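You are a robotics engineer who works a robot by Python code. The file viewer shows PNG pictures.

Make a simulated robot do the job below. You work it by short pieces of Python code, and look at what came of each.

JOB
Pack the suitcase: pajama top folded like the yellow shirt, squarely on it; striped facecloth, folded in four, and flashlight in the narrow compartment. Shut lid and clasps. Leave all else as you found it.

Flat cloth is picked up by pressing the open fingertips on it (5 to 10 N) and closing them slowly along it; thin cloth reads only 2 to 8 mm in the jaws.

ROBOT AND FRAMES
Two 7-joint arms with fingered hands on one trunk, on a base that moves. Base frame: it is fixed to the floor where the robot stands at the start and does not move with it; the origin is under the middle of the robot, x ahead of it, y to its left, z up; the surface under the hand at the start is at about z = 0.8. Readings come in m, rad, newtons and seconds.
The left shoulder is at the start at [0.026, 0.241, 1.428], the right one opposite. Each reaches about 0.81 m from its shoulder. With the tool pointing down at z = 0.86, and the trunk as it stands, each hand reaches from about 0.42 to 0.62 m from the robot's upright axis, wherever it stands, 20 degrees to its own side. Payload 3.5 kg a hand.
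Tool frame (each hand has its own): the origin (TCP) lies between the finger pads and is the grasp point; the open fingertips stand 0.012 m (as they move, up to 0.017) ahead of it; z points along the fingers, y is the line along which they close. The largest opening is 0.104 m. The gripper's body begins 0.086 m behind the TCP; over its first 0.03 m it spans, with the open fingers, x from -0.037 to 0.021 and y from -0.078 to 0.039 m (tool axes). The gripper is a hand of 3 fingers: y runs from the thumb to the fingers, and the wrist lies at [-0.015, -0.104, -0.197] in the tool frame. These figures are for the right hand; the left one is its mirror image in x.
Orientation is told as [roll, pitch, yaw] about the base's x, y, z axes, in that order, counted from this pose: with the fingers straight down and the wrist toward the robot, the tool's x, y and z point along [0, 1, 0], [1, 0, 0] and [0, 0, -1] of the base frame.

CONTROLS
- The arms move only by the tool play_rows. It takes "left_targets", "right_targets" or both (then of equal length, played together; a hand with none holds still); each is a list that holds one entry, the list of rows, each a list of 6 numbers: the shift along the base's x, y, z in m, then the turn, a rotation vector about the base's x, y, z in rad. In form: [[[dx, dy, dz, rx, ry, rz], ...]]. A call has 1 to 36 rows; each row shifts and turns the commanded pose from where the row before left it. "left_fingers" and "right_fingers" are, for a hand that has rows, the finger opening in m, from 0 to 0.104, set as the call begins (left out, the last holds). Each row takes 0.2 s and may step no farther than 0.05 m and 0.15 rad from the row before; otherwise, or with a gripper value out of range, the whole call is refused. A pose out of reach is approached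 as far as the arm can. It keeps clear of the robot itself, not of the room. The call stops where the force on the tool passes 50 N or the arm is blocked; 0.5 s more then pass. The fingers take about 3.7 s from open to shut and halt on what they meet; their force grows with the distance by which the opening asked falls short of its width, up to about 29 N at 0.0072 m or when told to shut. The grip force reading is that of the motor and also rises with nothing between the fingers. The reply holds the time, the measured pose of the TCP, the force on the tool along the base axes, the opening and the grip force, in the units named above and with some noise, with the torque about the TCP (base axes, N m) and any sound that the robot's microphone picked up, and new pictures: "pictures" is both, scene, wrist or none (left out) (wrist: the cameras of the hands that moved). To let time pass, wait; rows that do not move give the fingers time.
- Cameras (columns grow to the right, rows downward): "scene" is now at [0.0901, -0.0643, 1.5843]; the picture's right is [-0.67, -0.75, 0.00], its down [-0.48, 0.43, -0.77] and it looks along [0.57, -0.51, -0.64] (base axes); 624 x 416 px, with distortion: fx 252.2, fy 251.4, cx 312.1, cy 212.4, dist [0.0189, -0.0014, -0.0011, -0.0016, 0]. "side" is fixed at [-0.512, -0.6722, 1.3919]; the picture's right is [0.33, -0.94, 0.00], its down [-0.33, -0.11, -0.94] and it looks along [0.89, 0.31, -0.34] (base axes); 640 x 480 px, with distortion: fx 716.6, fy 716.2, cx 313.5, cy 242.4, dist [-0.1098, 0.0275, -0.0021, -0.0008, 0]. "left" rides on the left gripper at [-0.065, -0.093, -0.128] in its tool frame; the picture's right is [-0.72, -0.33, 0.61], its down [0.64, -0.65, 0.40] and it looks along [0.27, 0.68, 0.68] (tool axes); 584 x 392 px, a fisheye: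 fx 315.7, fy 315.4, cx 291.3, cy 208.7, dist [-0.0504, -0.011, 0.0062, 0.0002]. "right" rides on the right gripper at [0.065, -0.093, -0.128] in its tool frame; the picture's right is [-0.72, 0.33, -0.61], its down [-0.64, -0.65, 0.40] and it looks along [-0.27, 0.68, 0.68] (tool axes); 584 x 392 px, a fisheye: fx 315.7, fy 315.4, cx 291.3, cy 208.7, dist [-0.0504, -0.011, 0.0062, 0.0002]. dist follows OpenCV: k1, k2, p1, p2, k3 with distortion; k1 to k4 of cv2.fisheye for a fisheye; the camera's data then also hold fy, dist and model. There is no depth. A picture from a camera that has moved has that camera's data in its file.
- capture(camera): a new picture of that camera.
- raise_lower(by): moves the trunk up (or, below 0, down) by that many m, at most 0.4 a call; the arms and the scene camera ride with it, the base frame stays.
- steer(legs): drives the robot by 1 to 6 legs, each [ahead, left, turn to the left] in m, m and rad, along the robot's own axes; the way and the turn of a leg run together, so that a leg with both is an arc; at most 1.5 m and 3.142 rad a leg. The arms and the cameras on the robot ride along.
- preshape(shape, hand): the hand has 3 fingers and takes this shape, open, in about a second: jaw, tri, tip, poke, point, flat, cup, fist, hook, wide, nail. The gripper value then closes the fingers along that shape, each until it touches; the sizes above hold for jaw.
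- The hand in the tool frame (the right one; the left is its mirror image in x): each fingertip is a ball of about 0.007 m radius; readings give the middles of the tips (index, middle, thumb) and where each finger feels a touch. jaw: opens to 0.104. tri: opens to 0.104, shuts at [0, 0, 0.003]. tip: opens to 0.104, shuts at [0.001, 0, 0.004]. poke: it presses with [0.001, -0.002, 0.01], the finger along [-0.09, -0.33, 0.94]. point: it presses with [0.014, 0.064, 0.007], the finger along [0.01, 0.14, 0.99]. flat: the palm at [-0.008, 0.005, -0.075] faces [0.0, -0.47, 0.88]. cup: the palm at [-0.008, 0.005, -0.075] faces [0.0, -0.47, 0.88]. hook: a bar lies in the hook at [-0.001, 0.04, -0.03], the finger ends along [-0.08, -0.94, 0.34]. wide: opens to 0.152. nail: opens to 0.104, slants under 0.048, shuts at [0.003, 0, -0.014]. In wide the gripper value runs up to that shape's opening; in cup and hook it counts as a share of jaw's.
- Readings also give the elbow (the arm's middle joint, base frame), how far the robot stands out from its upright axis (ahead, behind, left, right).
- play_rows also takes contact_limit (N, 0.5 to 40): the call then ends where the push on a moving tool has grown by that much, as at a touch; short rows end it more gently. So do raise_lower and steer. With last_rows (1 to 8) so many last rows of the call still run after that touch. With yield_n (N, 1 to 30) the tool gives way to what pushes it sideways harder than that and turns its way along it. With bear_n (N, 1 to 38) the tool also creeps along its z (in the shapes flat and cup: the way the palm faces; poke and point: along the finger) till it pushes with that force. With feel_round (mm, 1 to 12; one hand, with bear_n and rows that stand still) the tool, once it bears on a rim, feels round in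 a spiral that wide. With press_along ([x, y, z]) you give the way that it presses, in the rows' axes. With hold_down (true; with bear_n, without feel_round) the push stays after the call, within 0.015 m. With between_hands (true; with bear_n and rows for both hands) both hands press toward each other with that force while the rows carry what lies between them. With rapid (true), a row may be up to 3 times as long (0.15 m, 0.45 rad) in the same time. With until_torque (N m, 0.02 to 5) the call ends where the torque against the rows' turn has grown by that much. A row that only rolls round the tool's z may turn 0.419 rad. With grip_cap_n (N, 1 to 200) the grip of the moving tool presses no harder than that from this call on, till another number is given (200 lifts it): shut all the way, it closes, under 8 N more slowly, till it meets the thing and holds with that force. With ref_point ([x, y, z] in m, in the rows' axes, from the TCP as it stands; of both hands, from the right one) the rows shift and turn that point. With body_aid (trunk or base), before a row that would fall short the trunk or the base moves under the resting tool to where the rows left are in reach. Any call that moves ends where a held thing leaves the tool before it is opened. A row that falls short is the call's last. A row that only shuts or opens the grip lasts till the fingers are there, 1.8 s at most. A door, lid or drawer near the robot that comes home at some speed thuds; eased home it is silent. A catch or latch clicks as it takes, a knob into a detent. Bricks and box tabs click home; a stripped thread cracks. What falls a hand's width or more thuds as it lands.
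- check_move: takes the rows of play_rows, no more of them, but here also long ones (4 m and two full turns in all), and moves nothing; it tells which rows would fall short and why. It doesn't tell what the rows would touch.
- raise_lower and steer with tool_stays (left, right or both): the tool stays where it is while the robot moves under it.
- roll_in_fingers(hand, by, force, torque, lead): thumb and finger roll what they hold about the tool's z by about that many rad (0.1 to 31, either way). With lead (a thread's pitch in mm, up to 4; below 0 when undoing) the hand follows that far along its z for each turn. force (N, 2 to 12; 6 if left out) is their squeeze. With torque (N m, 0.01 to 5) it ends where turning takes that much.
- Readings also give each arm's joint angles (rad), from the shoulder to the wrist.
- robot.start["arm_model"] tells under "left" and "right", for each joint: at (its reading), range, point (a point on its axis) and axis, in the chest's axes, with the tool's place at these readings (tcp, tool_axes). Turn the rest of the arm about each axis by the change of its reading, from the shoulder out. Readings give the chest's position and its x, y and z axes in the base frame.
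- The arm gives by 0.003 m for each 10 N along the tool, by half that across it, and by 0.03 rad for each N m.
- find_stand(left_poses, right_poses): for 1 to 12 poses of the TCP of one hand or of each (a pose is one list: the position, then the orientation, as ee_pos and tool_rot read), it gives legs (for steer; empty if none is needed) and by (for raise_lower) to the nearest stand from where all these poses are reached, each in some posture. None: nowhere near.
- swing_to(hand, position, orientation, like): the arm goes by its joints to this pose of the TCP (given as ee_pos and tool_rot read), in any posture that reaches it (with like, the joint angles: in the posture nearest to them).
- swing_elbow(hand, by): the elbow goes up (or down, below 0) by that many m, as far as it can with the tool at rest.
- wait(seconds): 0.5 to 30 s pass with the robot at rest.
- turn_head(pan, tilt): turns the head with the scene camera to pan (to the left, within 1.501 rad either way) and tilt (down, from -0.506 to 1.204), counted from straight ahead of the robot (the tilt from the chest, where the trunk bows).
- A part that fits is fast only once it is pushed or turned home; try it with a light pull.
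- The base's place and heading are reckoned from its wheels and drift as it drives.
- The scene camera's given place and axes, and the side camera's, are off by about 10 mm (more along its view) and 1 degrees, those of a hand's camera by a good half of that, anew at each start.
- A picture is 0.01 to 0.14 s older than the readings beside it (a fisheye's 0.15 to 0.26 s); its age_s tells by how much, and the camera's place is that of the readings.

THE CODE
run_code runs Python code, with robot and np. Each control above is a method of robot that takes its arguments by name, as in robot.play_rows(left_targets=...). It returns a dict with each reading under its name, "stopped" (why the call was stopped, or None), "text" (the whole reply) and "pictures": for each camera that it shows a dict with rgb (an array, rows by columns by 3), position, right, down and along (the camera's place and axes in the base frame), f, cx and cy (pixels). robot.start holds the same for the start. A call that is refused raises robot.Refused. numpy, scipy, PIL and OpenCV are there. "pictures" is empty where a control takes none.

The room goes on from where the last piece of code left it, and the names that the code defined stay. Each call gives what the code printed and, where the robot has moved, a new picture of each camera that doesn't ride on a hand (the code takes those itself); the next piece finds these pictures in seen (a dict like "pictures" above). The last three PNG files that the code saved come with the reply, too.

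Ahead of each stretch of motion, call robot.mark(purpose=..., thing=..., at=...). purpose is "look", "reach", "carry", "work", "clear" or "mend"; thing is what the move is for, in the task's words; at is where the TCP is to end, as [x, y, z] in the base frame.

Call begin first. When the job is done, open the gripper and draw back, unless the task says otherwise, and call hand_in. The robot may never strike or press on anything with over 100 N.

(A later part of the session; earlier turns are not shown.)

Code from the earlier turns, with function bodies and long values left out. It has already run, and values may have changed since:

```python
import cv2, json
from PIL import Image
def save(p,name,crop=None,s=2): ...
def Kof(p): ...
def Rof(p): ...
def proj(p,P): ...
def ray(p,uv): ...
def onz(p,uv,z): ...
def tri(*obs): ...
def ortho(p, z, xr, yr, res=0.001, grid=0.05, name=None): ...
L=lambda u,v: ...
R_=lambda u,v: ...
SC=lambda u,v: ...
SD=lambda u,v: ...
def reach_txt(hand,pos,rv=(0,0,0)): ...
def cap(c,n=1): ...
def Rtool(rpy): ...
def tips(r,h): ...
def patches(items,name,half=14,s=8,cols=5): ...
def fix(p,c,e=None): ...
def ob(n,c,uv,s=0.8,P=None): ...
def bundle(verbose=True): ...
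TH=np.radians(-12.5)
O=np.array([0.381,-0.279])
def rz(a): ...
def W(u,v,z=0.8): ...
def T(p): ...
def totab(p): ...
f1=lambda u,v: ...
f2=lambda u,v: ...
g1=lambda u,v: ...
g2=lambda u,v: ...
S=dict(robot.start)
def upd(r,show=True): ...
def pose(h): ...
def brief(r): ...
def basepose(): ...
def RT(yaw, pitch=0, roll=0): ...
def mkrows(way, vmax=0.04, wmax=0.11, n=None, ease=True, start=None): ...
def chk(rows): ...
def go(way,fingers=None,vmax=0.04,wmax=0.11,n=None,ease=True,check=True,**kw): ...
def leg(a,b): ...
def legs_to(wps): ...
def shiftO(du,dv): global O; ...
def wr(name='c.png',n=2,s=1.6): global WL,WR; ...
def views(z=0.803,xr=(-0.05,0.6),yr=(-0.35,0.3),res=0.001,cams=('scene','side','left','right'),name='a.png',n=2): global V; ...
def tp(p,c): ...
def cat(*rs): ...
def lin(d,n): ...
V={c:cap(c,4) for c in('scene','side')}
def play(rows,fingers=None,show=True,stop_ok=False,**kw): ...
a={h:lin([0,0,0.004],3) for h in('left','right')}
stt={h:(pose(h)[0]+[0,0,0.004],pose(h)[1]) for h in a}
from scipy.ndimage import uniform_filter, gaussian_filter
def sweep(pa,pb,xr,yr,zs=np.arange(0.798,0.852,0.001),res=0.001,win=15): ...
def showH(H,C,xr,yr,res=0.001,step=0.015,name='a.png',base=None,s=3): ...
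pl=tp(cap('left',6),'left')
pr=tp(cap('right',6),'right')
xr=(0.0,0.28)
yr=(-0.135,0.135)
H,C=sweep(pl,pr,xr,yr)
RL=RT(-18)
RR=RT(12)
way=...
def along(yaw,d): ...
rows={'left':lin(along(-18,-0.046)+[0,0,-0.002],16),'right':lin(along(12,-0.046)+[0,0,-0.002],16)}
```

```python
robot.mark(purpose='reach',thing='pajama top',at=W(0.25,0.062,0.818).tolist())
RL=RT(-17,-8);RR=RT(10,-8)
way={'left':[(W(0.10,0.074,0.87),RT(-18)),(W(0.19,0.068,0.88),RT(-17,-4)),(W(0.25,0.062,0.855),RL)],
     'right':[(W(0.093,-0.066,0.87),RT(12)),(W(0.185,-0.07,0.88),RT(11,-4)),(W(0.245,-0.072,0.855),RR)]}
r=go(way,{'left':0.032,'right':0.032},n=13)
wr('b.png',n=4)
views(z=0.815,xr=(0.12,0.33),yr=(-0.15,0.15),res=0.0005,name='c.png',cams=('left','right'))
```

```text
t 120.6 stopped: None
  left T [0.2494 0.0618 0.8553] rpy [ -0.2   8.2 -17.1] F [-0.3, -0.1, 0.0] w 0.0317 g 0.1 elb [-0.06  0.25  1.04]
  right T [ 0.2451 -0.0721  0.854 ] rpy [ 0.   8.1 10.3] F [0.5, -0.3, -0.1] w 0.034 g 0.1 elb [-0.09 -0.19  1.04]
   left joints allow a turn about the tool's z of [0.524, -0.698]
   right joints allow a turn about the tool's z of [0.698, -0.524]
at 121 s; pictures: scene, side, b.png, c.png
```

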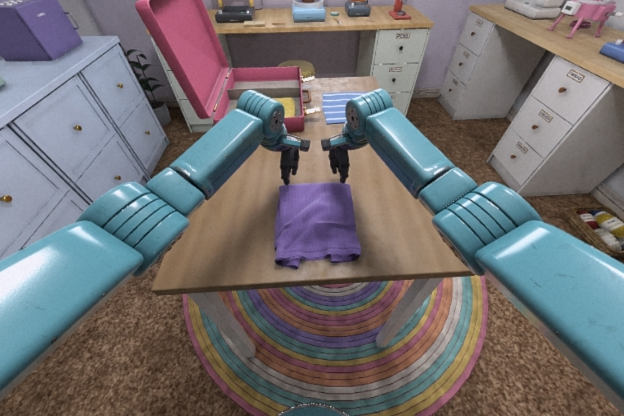

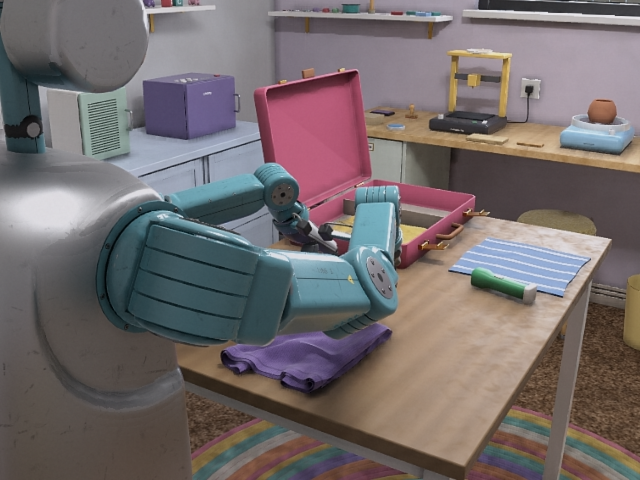

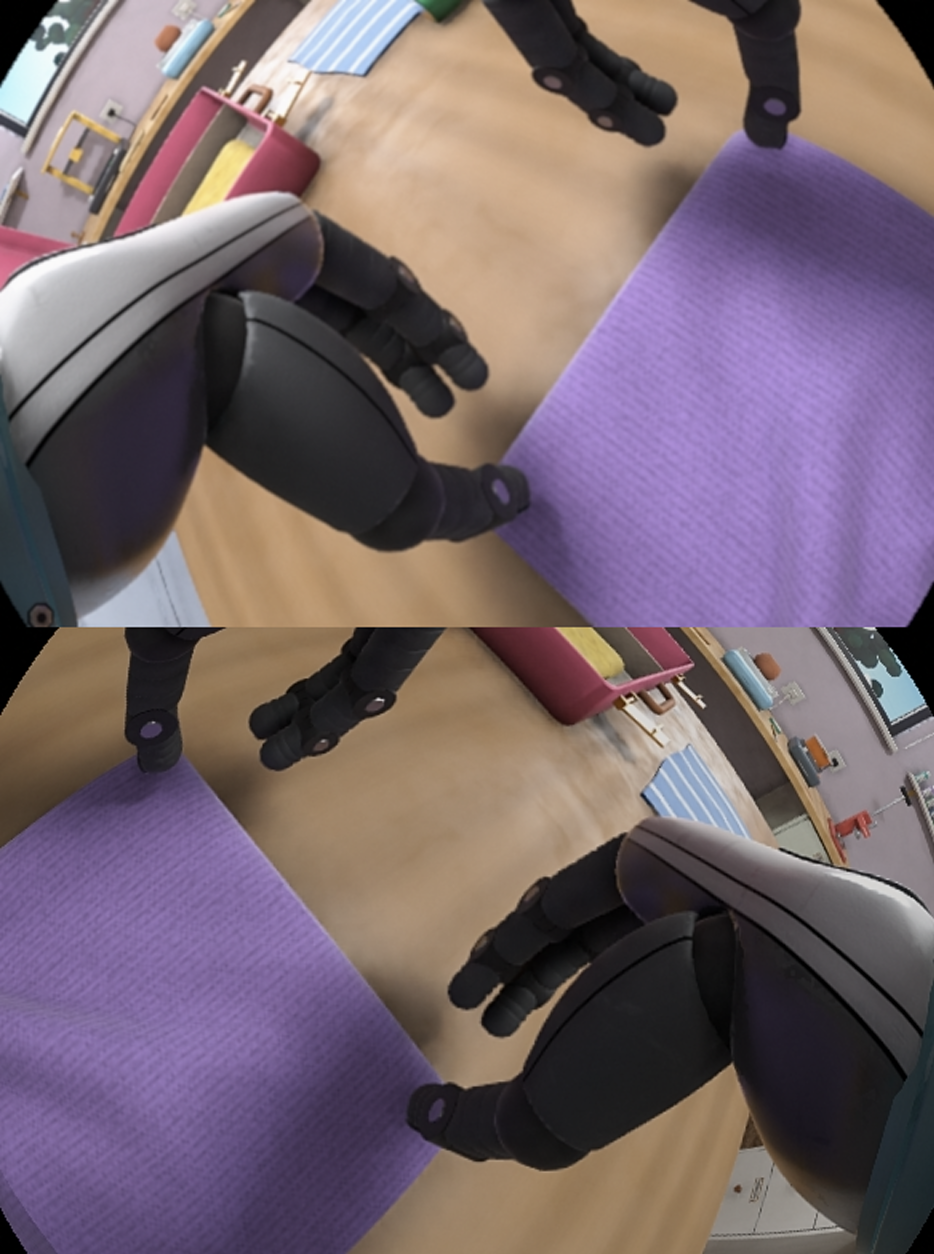

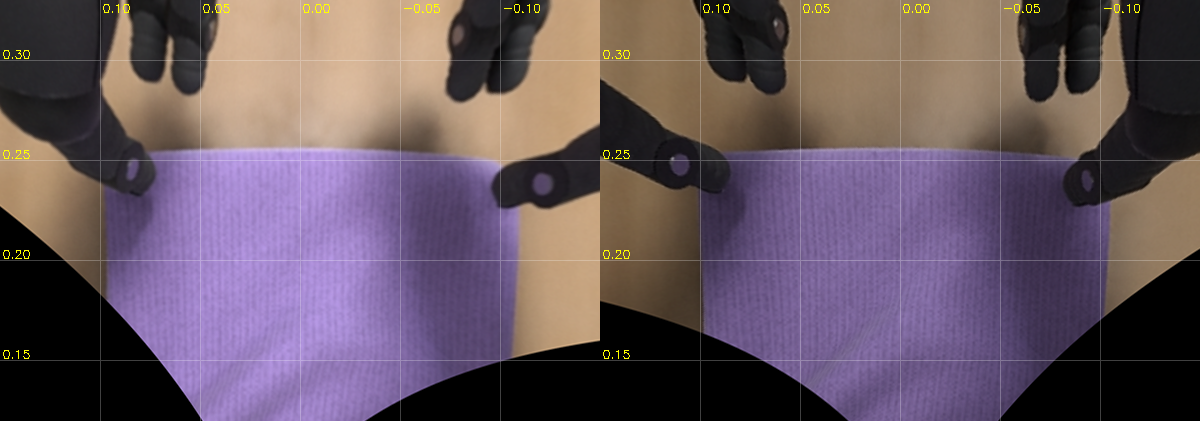

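```python
way={'left':[(W(0.247,0.064,0.823),RL)],'right':[(W(0.242,-0.074,0.823),RR)]}
r=go(way,vmax=0.012)
Z=np.zeros((5,6)); r=play({'left':Z,'right':Z},bear_n=6)
for h in('left','right'): print(T(tips(r,h)).round(4))
wr('a.png')
```

```text
t 122.0 stopped: None
  left T [0.2478 0.0643 0.8234] rpy [ -0.1   7.7 -17.1] F [0.4, 0.8, 0.6] w 0.032 g 0.1 elb [-0.06  0.25  1.03]
  right T [ 0.2422 -0.074   0.8235] rpy [0.1 8.1 9.8] F [0.7, -0.3, 0.5] w 0.034 g 0.0 elb [-0.09 -0.19  1.03]
   left joints allow a turn about the tool's z of [0.524, -0.698]
   right joints allow a turn about the tool's z of [0.698, -0.524]
t 123.6 stopped: None
  left T [0.2463 0.0641 0.8163] rpy [ -0.1   7.7 -17.1] F [0.1, -0.3, 3.3] w 0.0331 g 0.0 elb [-0.06  0.24  1.03]
  right T [ 0.2413 -0.0737  0.8162] rpy [0.1 8.1 9.8] F [0.9, -0.2, 3.8] w 0.0315 g 0.0 elb [-0.1  -0.19  1.03]
   left_mean force [0.23, 0.1, 1.82]
   right_mean force [0.82, -0.29, 2.04]
   left joints allow a turn about the tool's z of [0.524, -0.698]
   right joints allow a turn about the tool's z of [0.698, -0.349]
[[0.2656 0.0513 0.81  ]
 [0.2708 0.0677 0.8092]
 [0.223  0.0712 0.8167]]
[[ 0.2623 -0.0638  0.8086]
 [ 0.2652 -0.0804  0.8098]
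 [ 0.2167 -0.078   0.8164]]
at 124 s; pictures: scene, side, a.png
```

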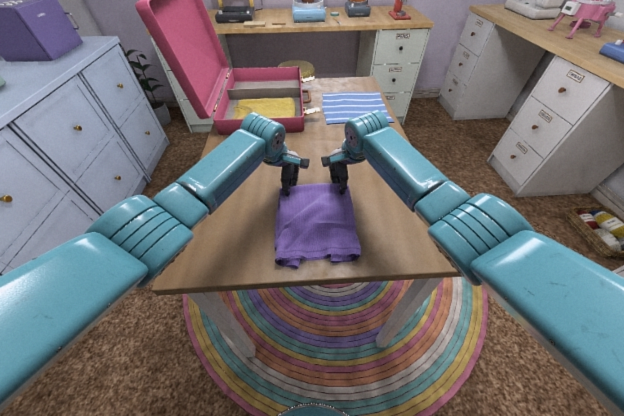

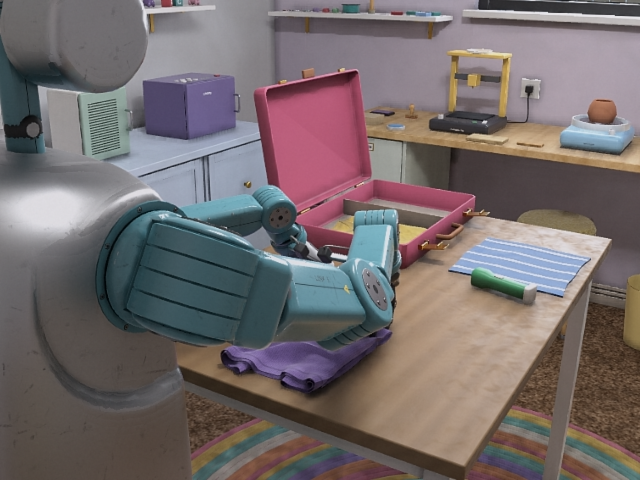

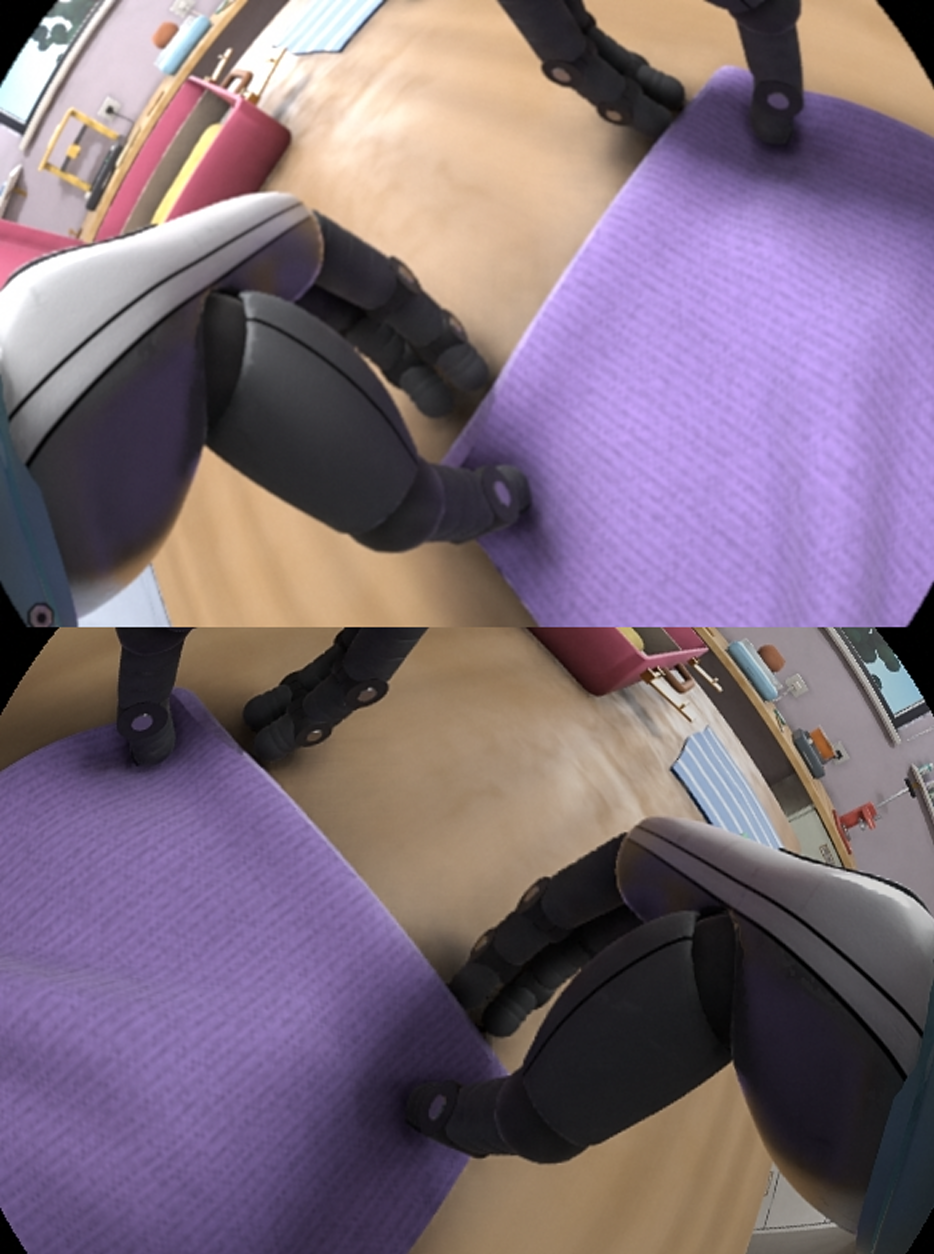

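```python
Z=np.zeros((8,6)); r=play({'left':Z,'right':Z},{'left':0,'right':0},bear_n=5)
print(r['left_fingertips'],r['right_fingertips'])
wr('a.png')
```

```text
t 127.2 stopped: None
  left T [0.2463 0.0638 0.8177] rpy [ -0.1   7.7 -17.1] F [0.6, -0.8, 4.2] w 0.0 g 28.8 elb [-0.06  0.25  1.03]
  right T [ 0.241  -0.0736  0.8163] rpy [0.1 8.  9.8] F [1.4, 0.1, 4.9] w 0.0 g 29.4 elb [-0.1  -0.19  1.02]
   left_mean force [0.55, -0.7, 5.05]
   right_mean force [1.35, 0.27, 4.79]
   left joints allow a turn about the tool's z of [0.524, -0.698]
   right joints allow a turn about the tool's z of [0.698, -0.349]
[[-0.0052, 0.002, 0.0044], [0.0103, 0.0015, 0.005], [-0.001, -0.015, 0.004]] [[0.0065, 0.0006, 0.0036], [-0.0117, 0.0009, 0.0053], [-0.0003, -0.0156, 0.0025]]
at 127 s; pictures: scene, side, a.png
```

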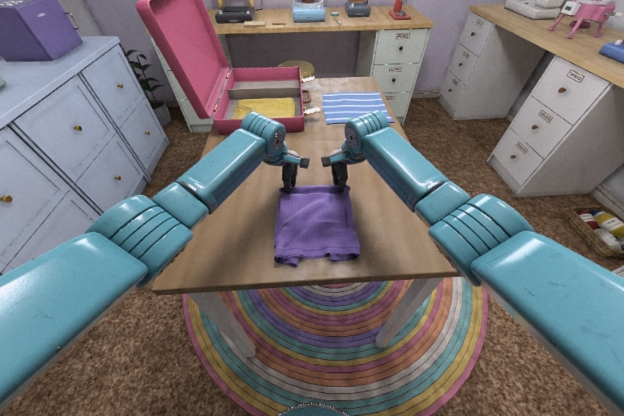

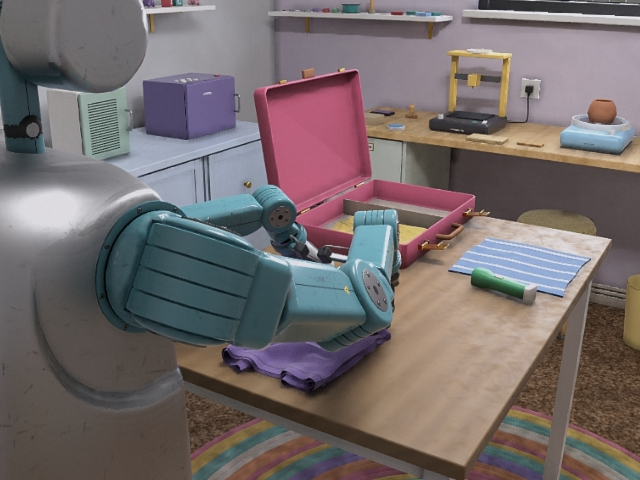

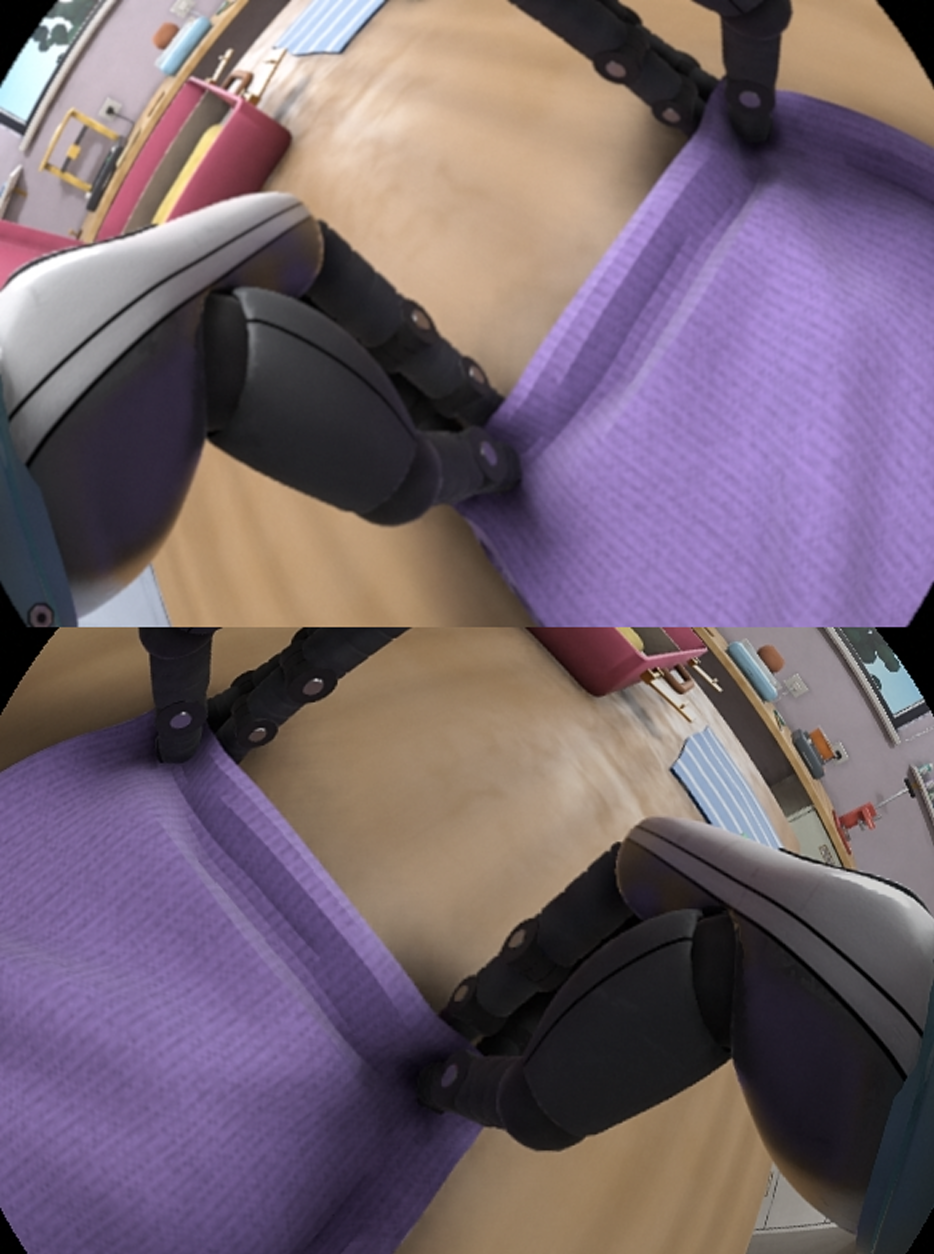

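```python
robot.mark(purpose='carry',thing='pajama top',at=W(0.672,0.06,0.86).tolist())
mid=lambda u:-0.005+(0.244-u)*0.06
def two(u,z,pitch,yaw=-3.5,sep=0.1375,spl=13.5,v=None):
    c=np.array([u,mid(u) if v is None else v,0]); n=along(yaw+90,sep/2)
    return (W(*(c+n)[:2],z),RT(yaw-spl,pitch)),(W(*(c-n)[:2],z),RT(yaw+spl,pitch))
def way2(ps): return {'left':[p[0] for p in ps],'right':[p[1] for p in ps]}
way=way2([two(0.236,0.875,-8),two(0.195,0.96,0),two(0.135,1.03,14),two(0.11,1.09,28),two(0.11,1.145,38)])
rows=mkrows(way,0.022,0.08);print(len(rows['left']),chk(rows))
r=go(way,vmax=0.022,wmax=0.08)
print(r['left_fingertips'],r['right_fingertips'])
wr('a.png')
```

```text
19 every row is in reach
t 131.4 stopped: None
  left T [0.1143 0.0722 1.1423] rpy [ -0.1 -37.6 -16.5] F [-0.1, -1.7, -0.8] w 0.0 g 29.2 elb [-0.06  0.35  1.04]
  right T [ 0.1057 -0.0657  1.1415] rpy [ -0.4 -37.9  10.3] F [-0.7, 1.4, -1.4] w 0.0 g 29.4 elb [-0.12 -0.29  1.02]
   left joints allow a turn about the tool's z of [4.189, -0.873]
   right joints allow a turn about the tool's z of [0.524, -4.189]
[[-0.0064, 0.0037, 0.0051], [0.0108, 0.0009, 0.005], [-0.0011, -0.0126, 0.0034]] [[0.0065, 0.0006, 0.0036], [-0.0117, 0.0009, 0.0053], [0.0005, -0.0144, 0.0026]]
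at 132 s; pictures: scene, side, a.png
```

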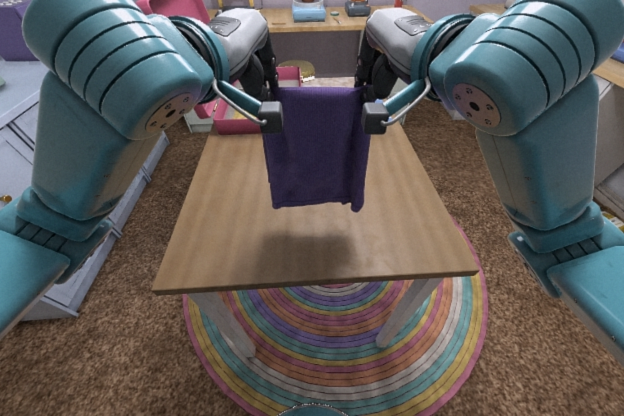

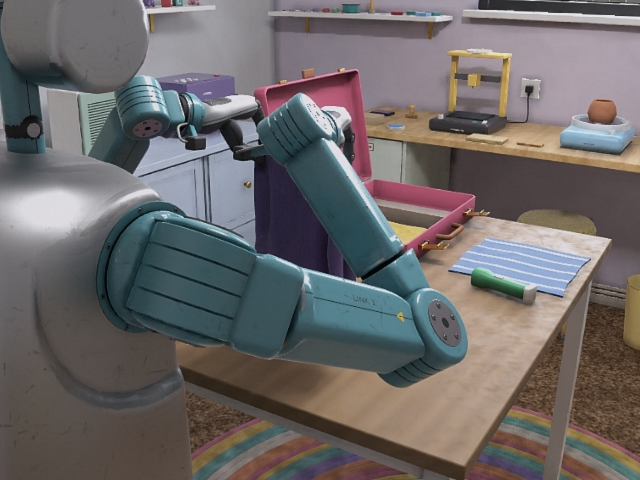

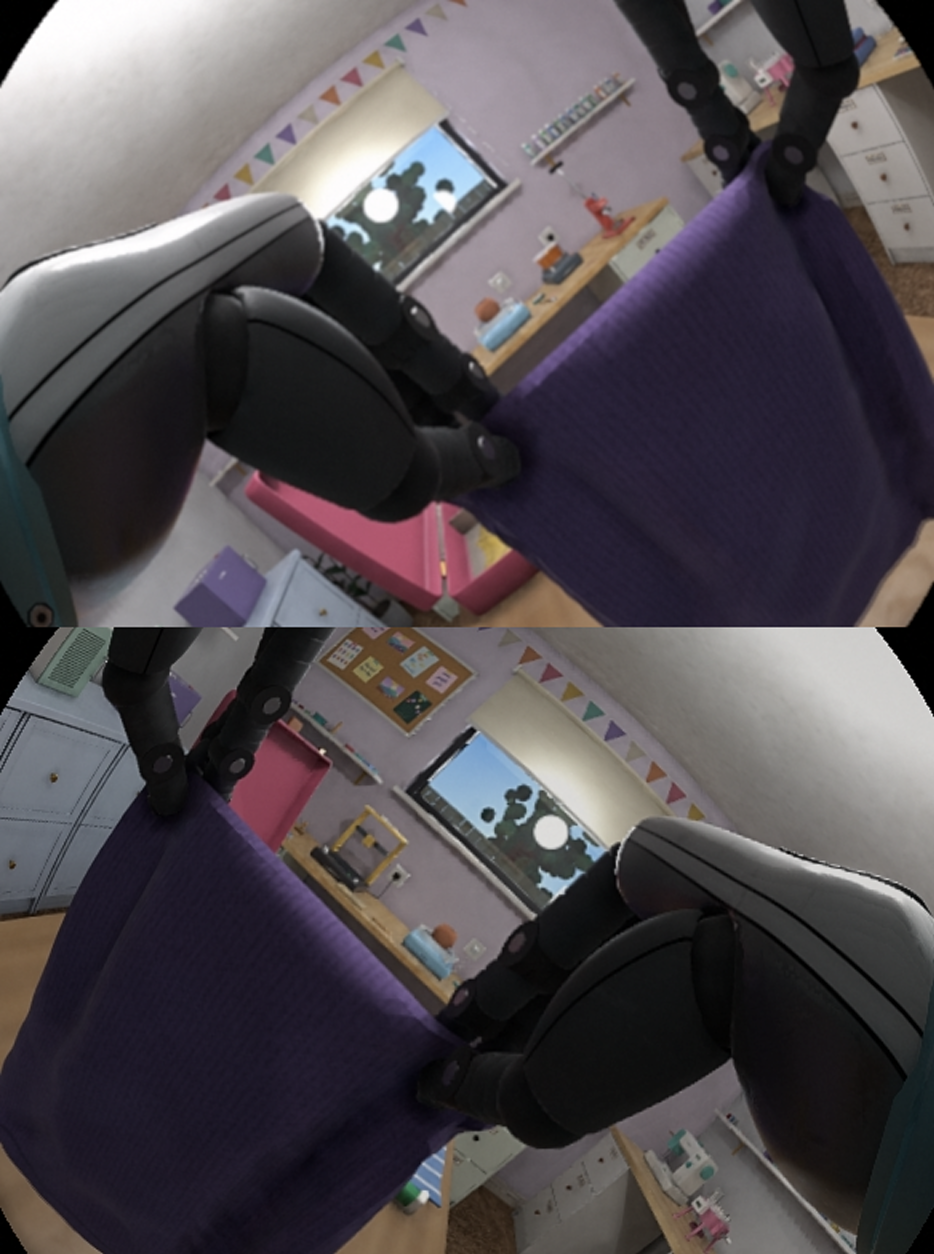

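```python
def regis(du,dv,dth_deg,about=(0,0)):
    # true point 'about' appears at about+(du,dv), and the table appears turned by dth
    global O,TH
    pw=W(about[0]+du,about[1]+dv)[:2]
    TH=TH+np.radians(dth_deg); O=pw-rz(TH)[:2,:2]@np.array(about)
regis(0,0.002,-0.95,(-0.028,0))
print(basepose())
lg=legs_to([(-0.30,-0.50,43),(0.32,-0.655,90),(0.675,-0.565,90)])
r=upd(robot.steer(legs=lg)); print(basepose())
views(z=0.803,xr=(0.3,1.05),yr=(-0.38,0.4),res=0.0012,name='c.png',cams=('scene','side'))
save(V['side'],'b.png',(380,60,640,330),4)
```

```text
[-0.43245851  0.05026417 -0.06925322]
legs [[-0.061, -0.579, 0.82], [0.108, -0.648, 0.82], [0.09, -0.355, 0.0]] min to leg 0.335, to top 0.218 end [ 0.675 -0.565  1.571]
t 141.6 stopped: None
  left T [ 0.6339 -0.046   1.1419] rpy [ -0.1 -37.6  76.5] F [2.6, -0.2, -0.4] w 0.0 g 29.2 elb [ 0.37 -0.23  1.04]
  right T [ 0.7722 -0.047   1.1414] rpy [ -0.4 -37.9 103.3] F [-1.6, -1.0, -1.3] w 0.0 g 29.2 elb [ 1.01 -0.26  1.02]
[ 0.67798193 -0.58682427  1.54874678]
at 142 s; pictures: scene, side, c.png, b.png
```

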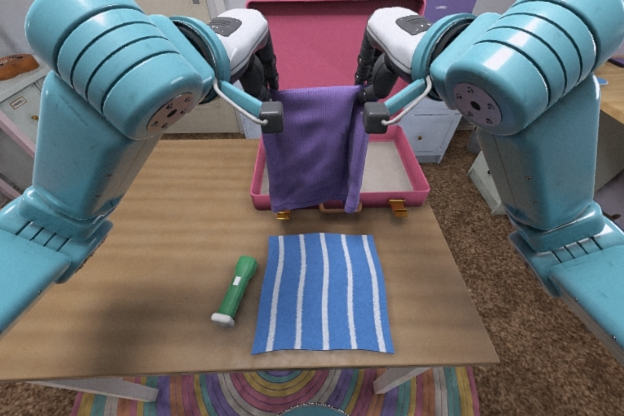

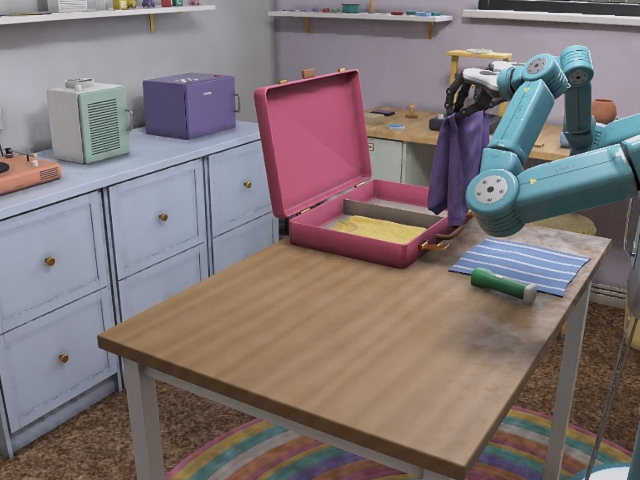

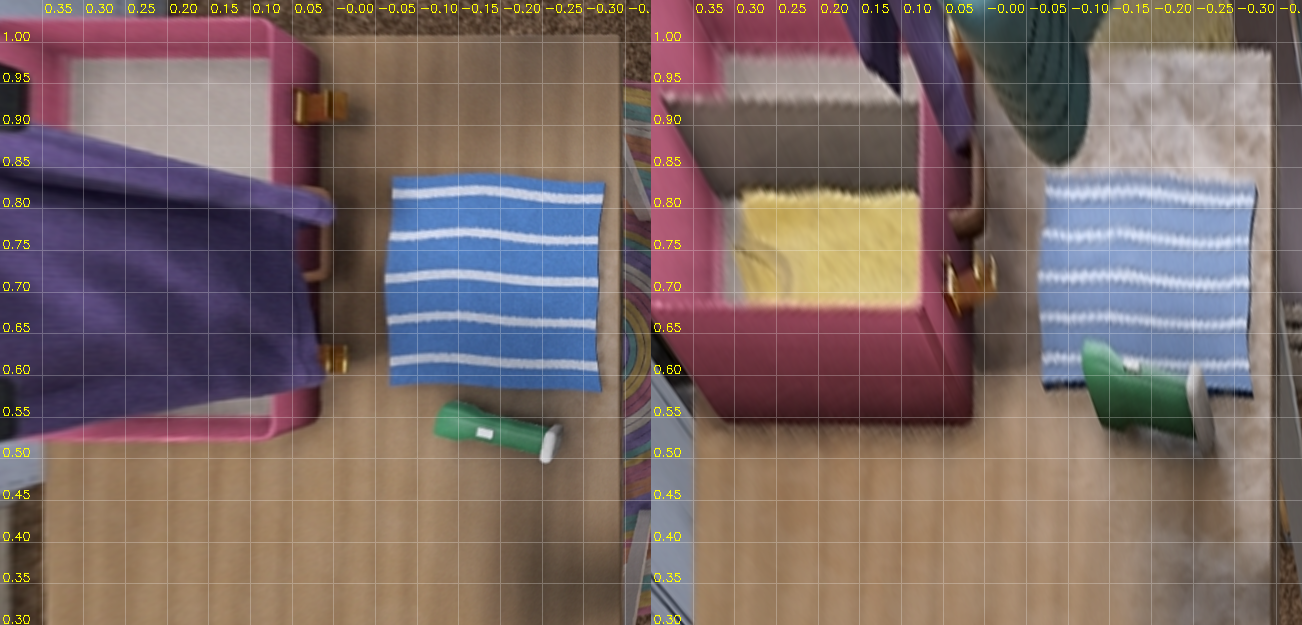

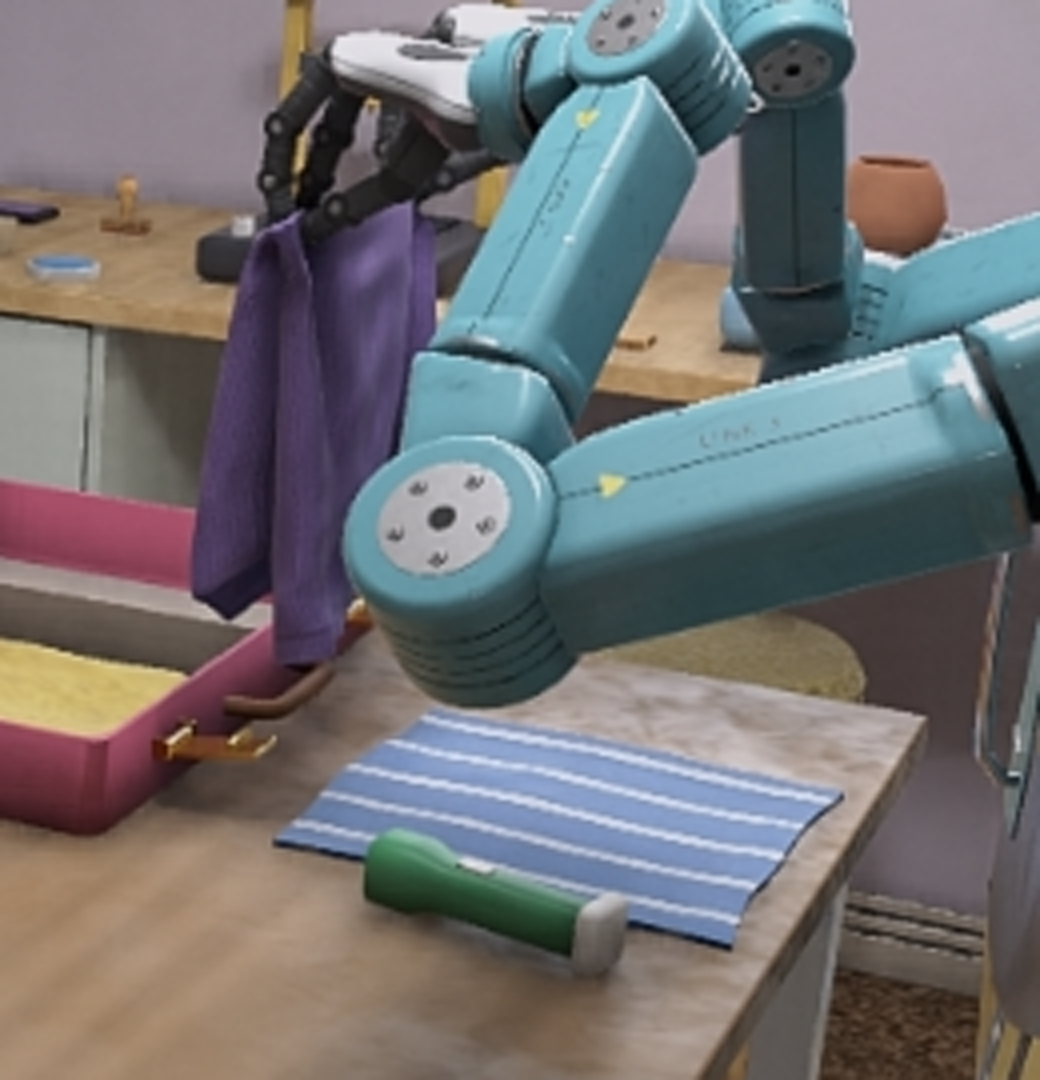

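```python
V={c:cap(c,5) for c in('scene','side')}
sc=tp(V['scene'],'scene');sd=tp(V['side'],'side')
save(V['scene'],'a.png',(245,75,385,225),7)
save(V['side'],'b.png',(415,100,505,240),8)
print(sc['position'])
g2=lambda u,v:(sd,((u+.5)/4-.5+380,(v+.5)/4-.5+60))
print(tri((sc,(272,209)),g2(277,660)),tri((sc,(275,211)),g2(300,665)))
for h in('left','right'):
    print(T(tips(S,h)).round(3), proj(sd,T(tips(S,h))).round(1).tolist())
for uv in [(195,590),(230,615),(280,662),(335,655)]:
    v=ray(*g2(*uv))[0]; print(uv,[(sd['position']+v*(u-sd['position'][0])/v[0]).round(3).tolist() for u in(0.61,0.64)])
```

```text
[ 0.68747012 -0.42258594  1.30276251]
(array([ 0.6073, -0.0602,  0.8972]), array([0.0034, 0.0034])) (array([ 0.6144, -0.0687,  0.896 ]), array([0.0006, 0.0006]))
[[ 0.64  -0.043  1.141]
 [ 0.625 -0.037  1.14 ]
 [ 0.629 -0.053  1.132]] [[455.4, 110.5], [449.9, 111.7], [457.6, 116.0]]
[[ 0.765 -0.045  1.139]
 [ 0.783 -0.044  1.137]
 [ 0.771 -0.056  1.13 ]] [[476.2, 103.2], [478.2, 102.9], [481.8, 107.1]]
(195, 590) [[0.61, -0.007, 0.93], [0.64, 0.006, 0.92]]
(230, 615) [[0.61, -0.028, 0.919], [0.64, -0.016, 0.909]]
(280, 662) [[0.61, -0.058, 0.898], [0.64, -0.047, 0.887]]
(335, 655) [[0.61, -0.089, 0.907], [0.64, -0.079, 0.897]]
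at 143 s; pictures: a.png, b.png
```

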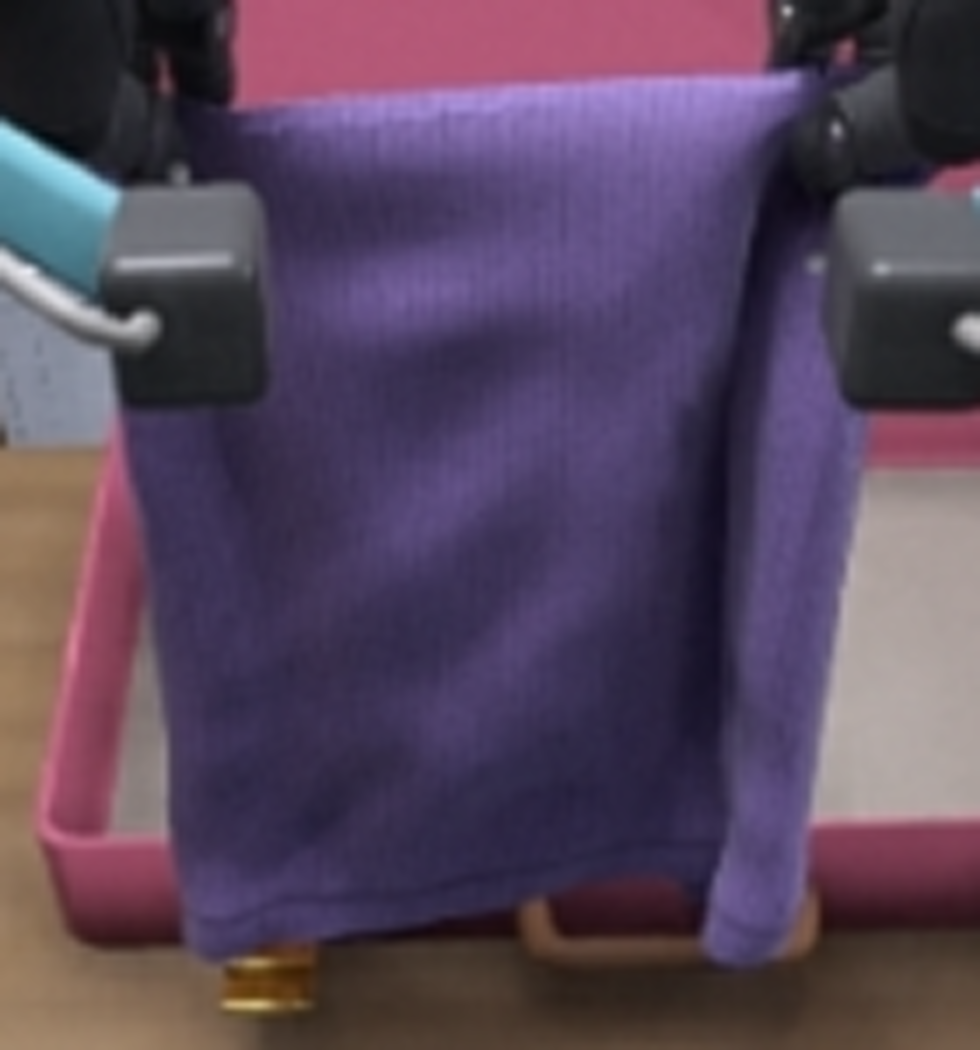

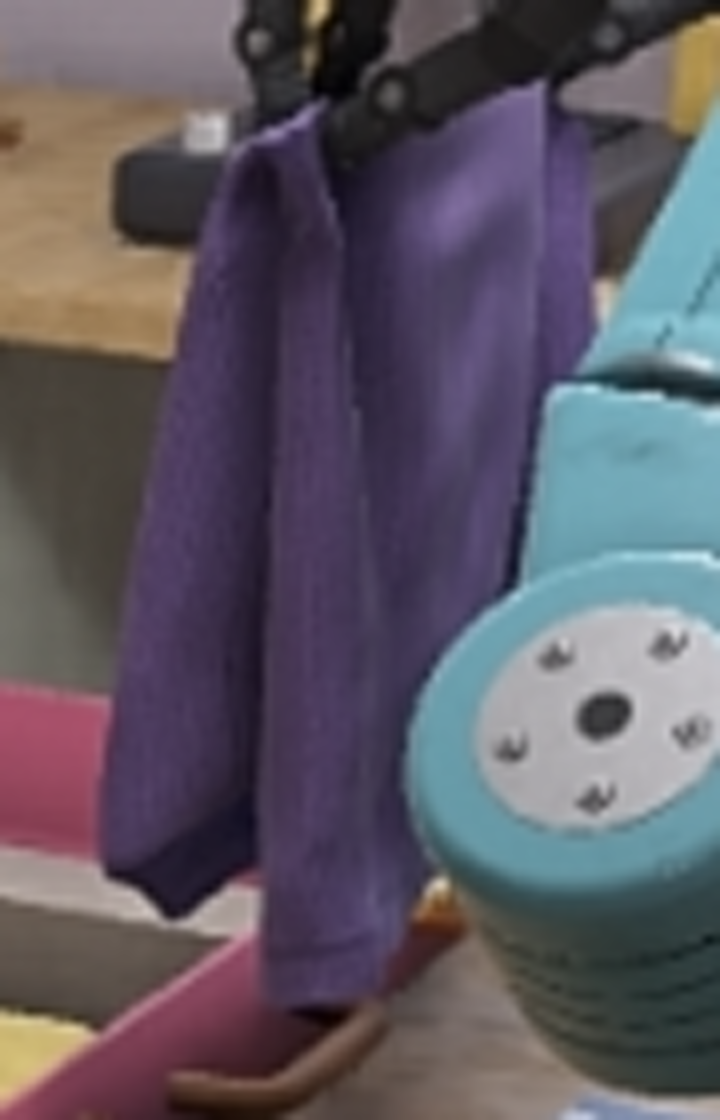

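```python
lg=legs_to([(0.674,-0.543,90)])
r=upd(robot.steer(legs=lg)); print(basepose())
def two9(v,z,pitch,u=0.673,sep=0.140,spl=6):
    return (W(u-sep/2,v,z),RT(90-spl,pitch)),(W(u+sep/2,v,z),RT(90+spl,pitch))
for w in [two9(0.31,1.07,50),two9(0.33,1.10,55),two9(0.345,1.11,55)]:
    print(chk(mkrows(way2([two9(0.2,1.135,45),w]),0.025)))
r=go(way2([two9(0.10,1.14,42),two9(0.22,1.125,48)]),vmax=0.025)
V={c:cap(c,3) for c in('scene','side')}
save(V['scene'],'a.png',(235,10,395,200),6)
save(V['side'],'b.png',(290,80,490,280),5)
```

```text
legs [[0.044, 0.004, 0.022]] min to leg 0.368, to top 0.196 end [ 0.674 -0.543  1.571]
t 144.4 stopped: None
  left T [ 0.6178 -0.0036  1.1422] rpy [ -0.1 -37.6  77.7] F [2.4, 0.1, -0.1] w 0.0 g 28.8 elb [ 0.36 -0.19  1.04]
  right T [ 0.7562 -0.0018  1.1418] rpy [ -0.4 -37.9 104.6] F [-1.5, -1.0, -1.5] w 0.0 g 28.9 elb [ 1.   -0.21  1.02]
[ 0.67181561 -0.5447033   1.57074678]
every row is in reach
left hand would fall short: row 16 (row 16: the arm is stretched; short by 0.01 m and 0.017 rad; the last pose is in reach with the trunk moved by -0.05 m; with body_aid the robot looks for a place from which the rows are in reach)
right hand would fall short: row 16 (row 16: the arm is stretched; short by 0.008 m and 0.017 rad; the last pose is in reach with the trunk moved by -0.05 m; with body_aid the robot looks for a place from which the rows are in reach)
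left hand would fall short: row 16, 17 (row 16: the arm is stretched; short by 0.017 m and 0.017 rad; the last pose is in reach with the trunk moved by -0.1 m; with body_aid the robot looks for a place from which the rows are in reach)
right hand would fall short: row 16, 17 (row 16: the arm is stretched; short by 0.018 m and 0.017 rad; the last pose is in reach with the trunk moved by -0.1 m; with body_aid the robot looks for a place from which the rows are in reach)
t 148.2 stopped: None
  left T [0.6031 0.2197 1.1243] rpy [ -0.1 -48.1  84.3] F [3.1, 0.0, -0.3] w 0.0 g 29.0 elb [ 0.4  -0.18  1.06]
  right T [0.7434 0.2194 1.1245] rpy [ -0.2 -47.8  96.1] F [-2.0, -0.9, -0.6] w 0.0 g 29.0 elb [ 0.94 -0.18  1.05]
   left joints allow a turn about the tool's z of [0.873, -1.396]
   right joints allow a turn about the tool's z of [1.396, -1.571]
at 149 s; pictures: scene, side, a.png, b.png
```

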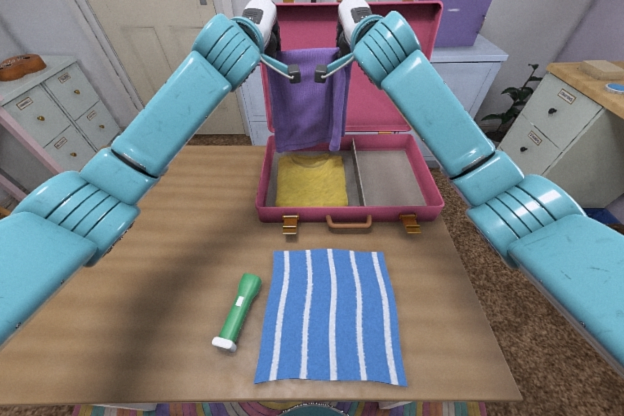

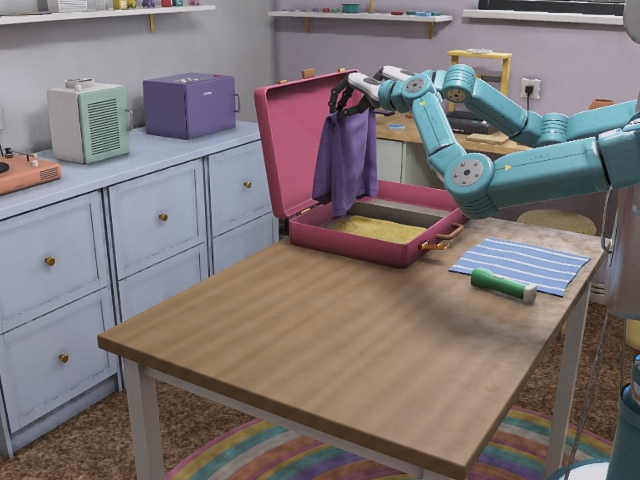

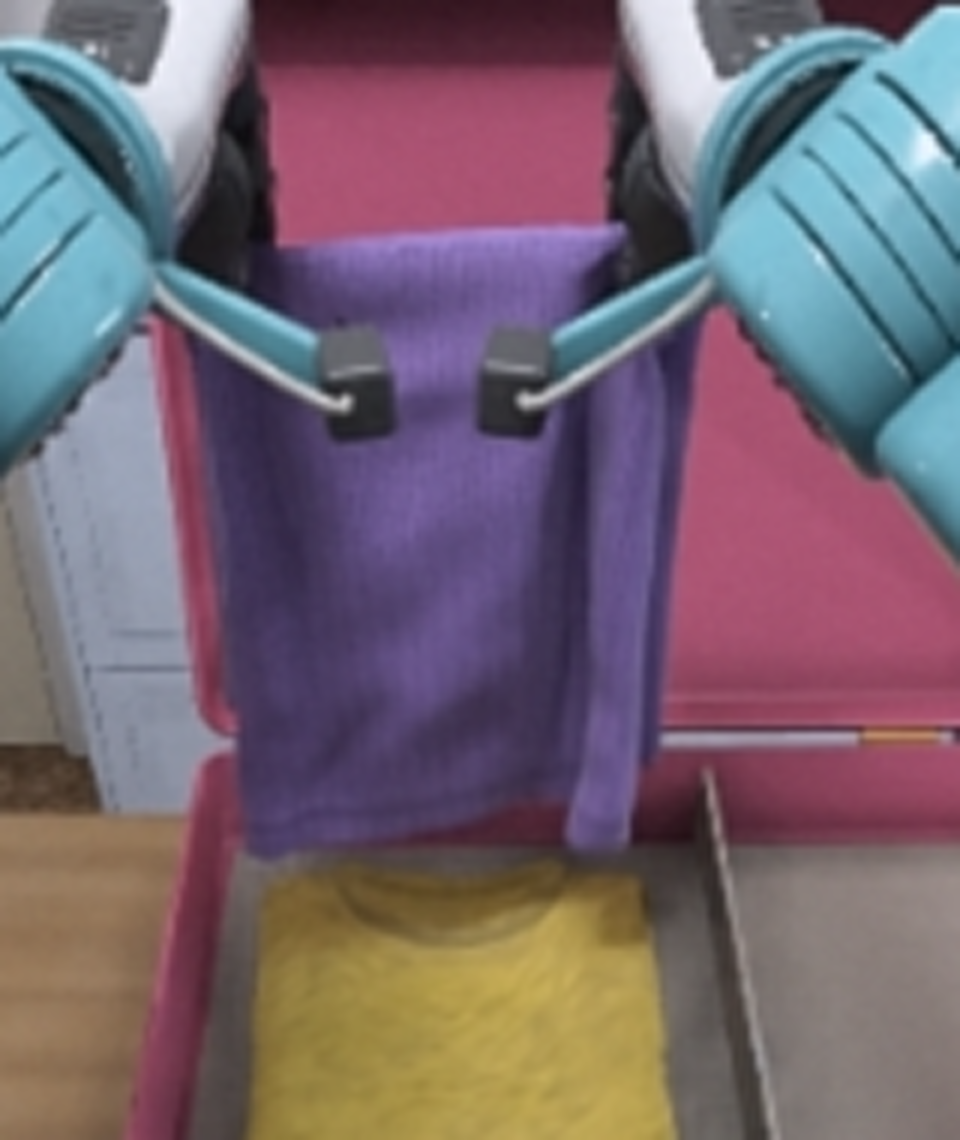

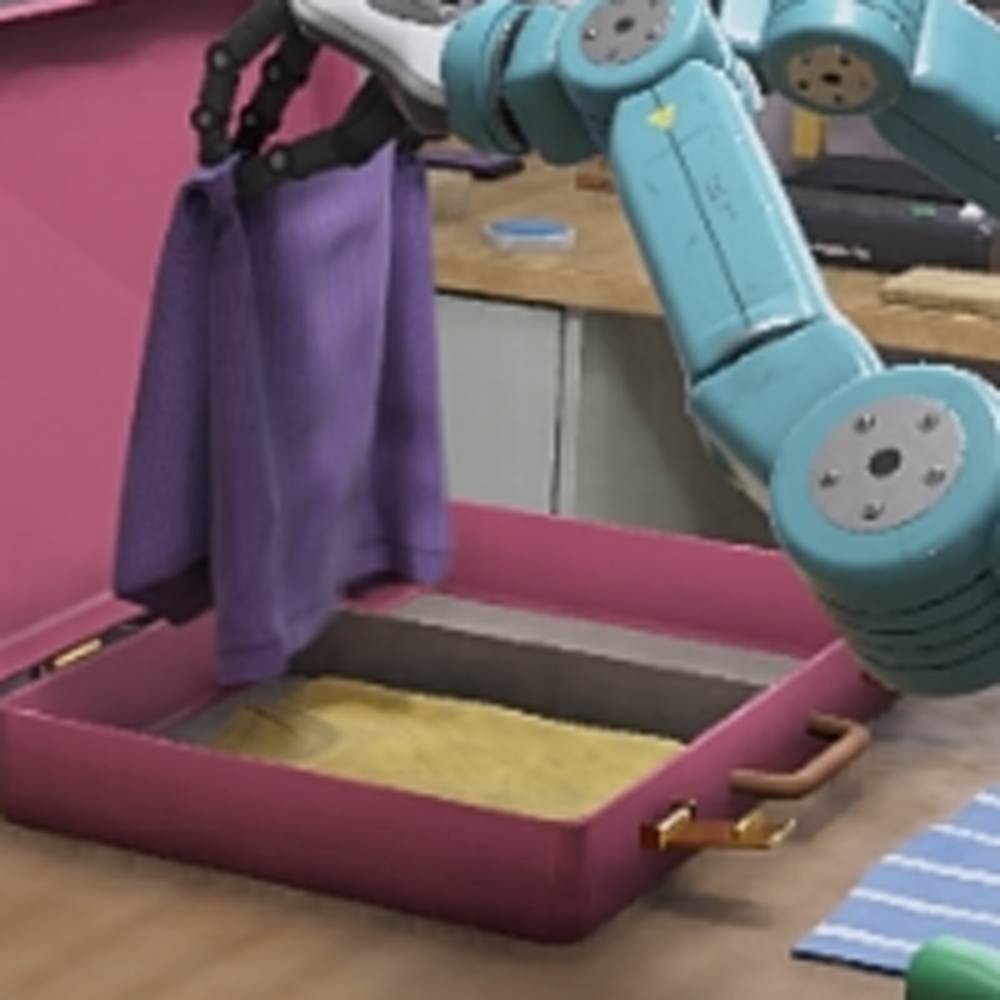

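```python
sc=tp(V['scene'],'scene')
ga=lambda u,v:((u+.5)/6-.5+235,(v+.5)/6-.5+10)
print('hem corners',onz(sc,[ga(245,852),ga(630,845)],0.88).round(3).tolist(),'collar right',onz(sc,[ga(658,760)],0.905).round(3))
print('yellow',onz(sc,[ga(262,895),ga(642,880),ga(250,1130),ga(672,1130)],0.819).round(3).tolist())
w=way2([two9(0.26,1.085,50),two9(0.30,1.066,52),two9(0.32,1.062,52)])
print(chk(mkrows(w,0.02)))
```

```text
hem corners [[0.576, 0.205, 0.88], [0.755, 0.209, 0.88]] collar right [[0.768 0.24  0.905]]
yellow [[0.574, 0.253, 0.819], [0.769, 0.264, 0.819], [0.582, 0.086, 0.819], [0.769, 0.085, 0.819]]
right hand would fall short: row 9 (row 9: the arm is stretched; short by 0.003 m and 0.0 rad; the last pose is in reach with the trunk moved by -0.15 m; with body_aid the robot looks for a place from which the rows are in reach)
at 150 s; pictures: scene, side
```

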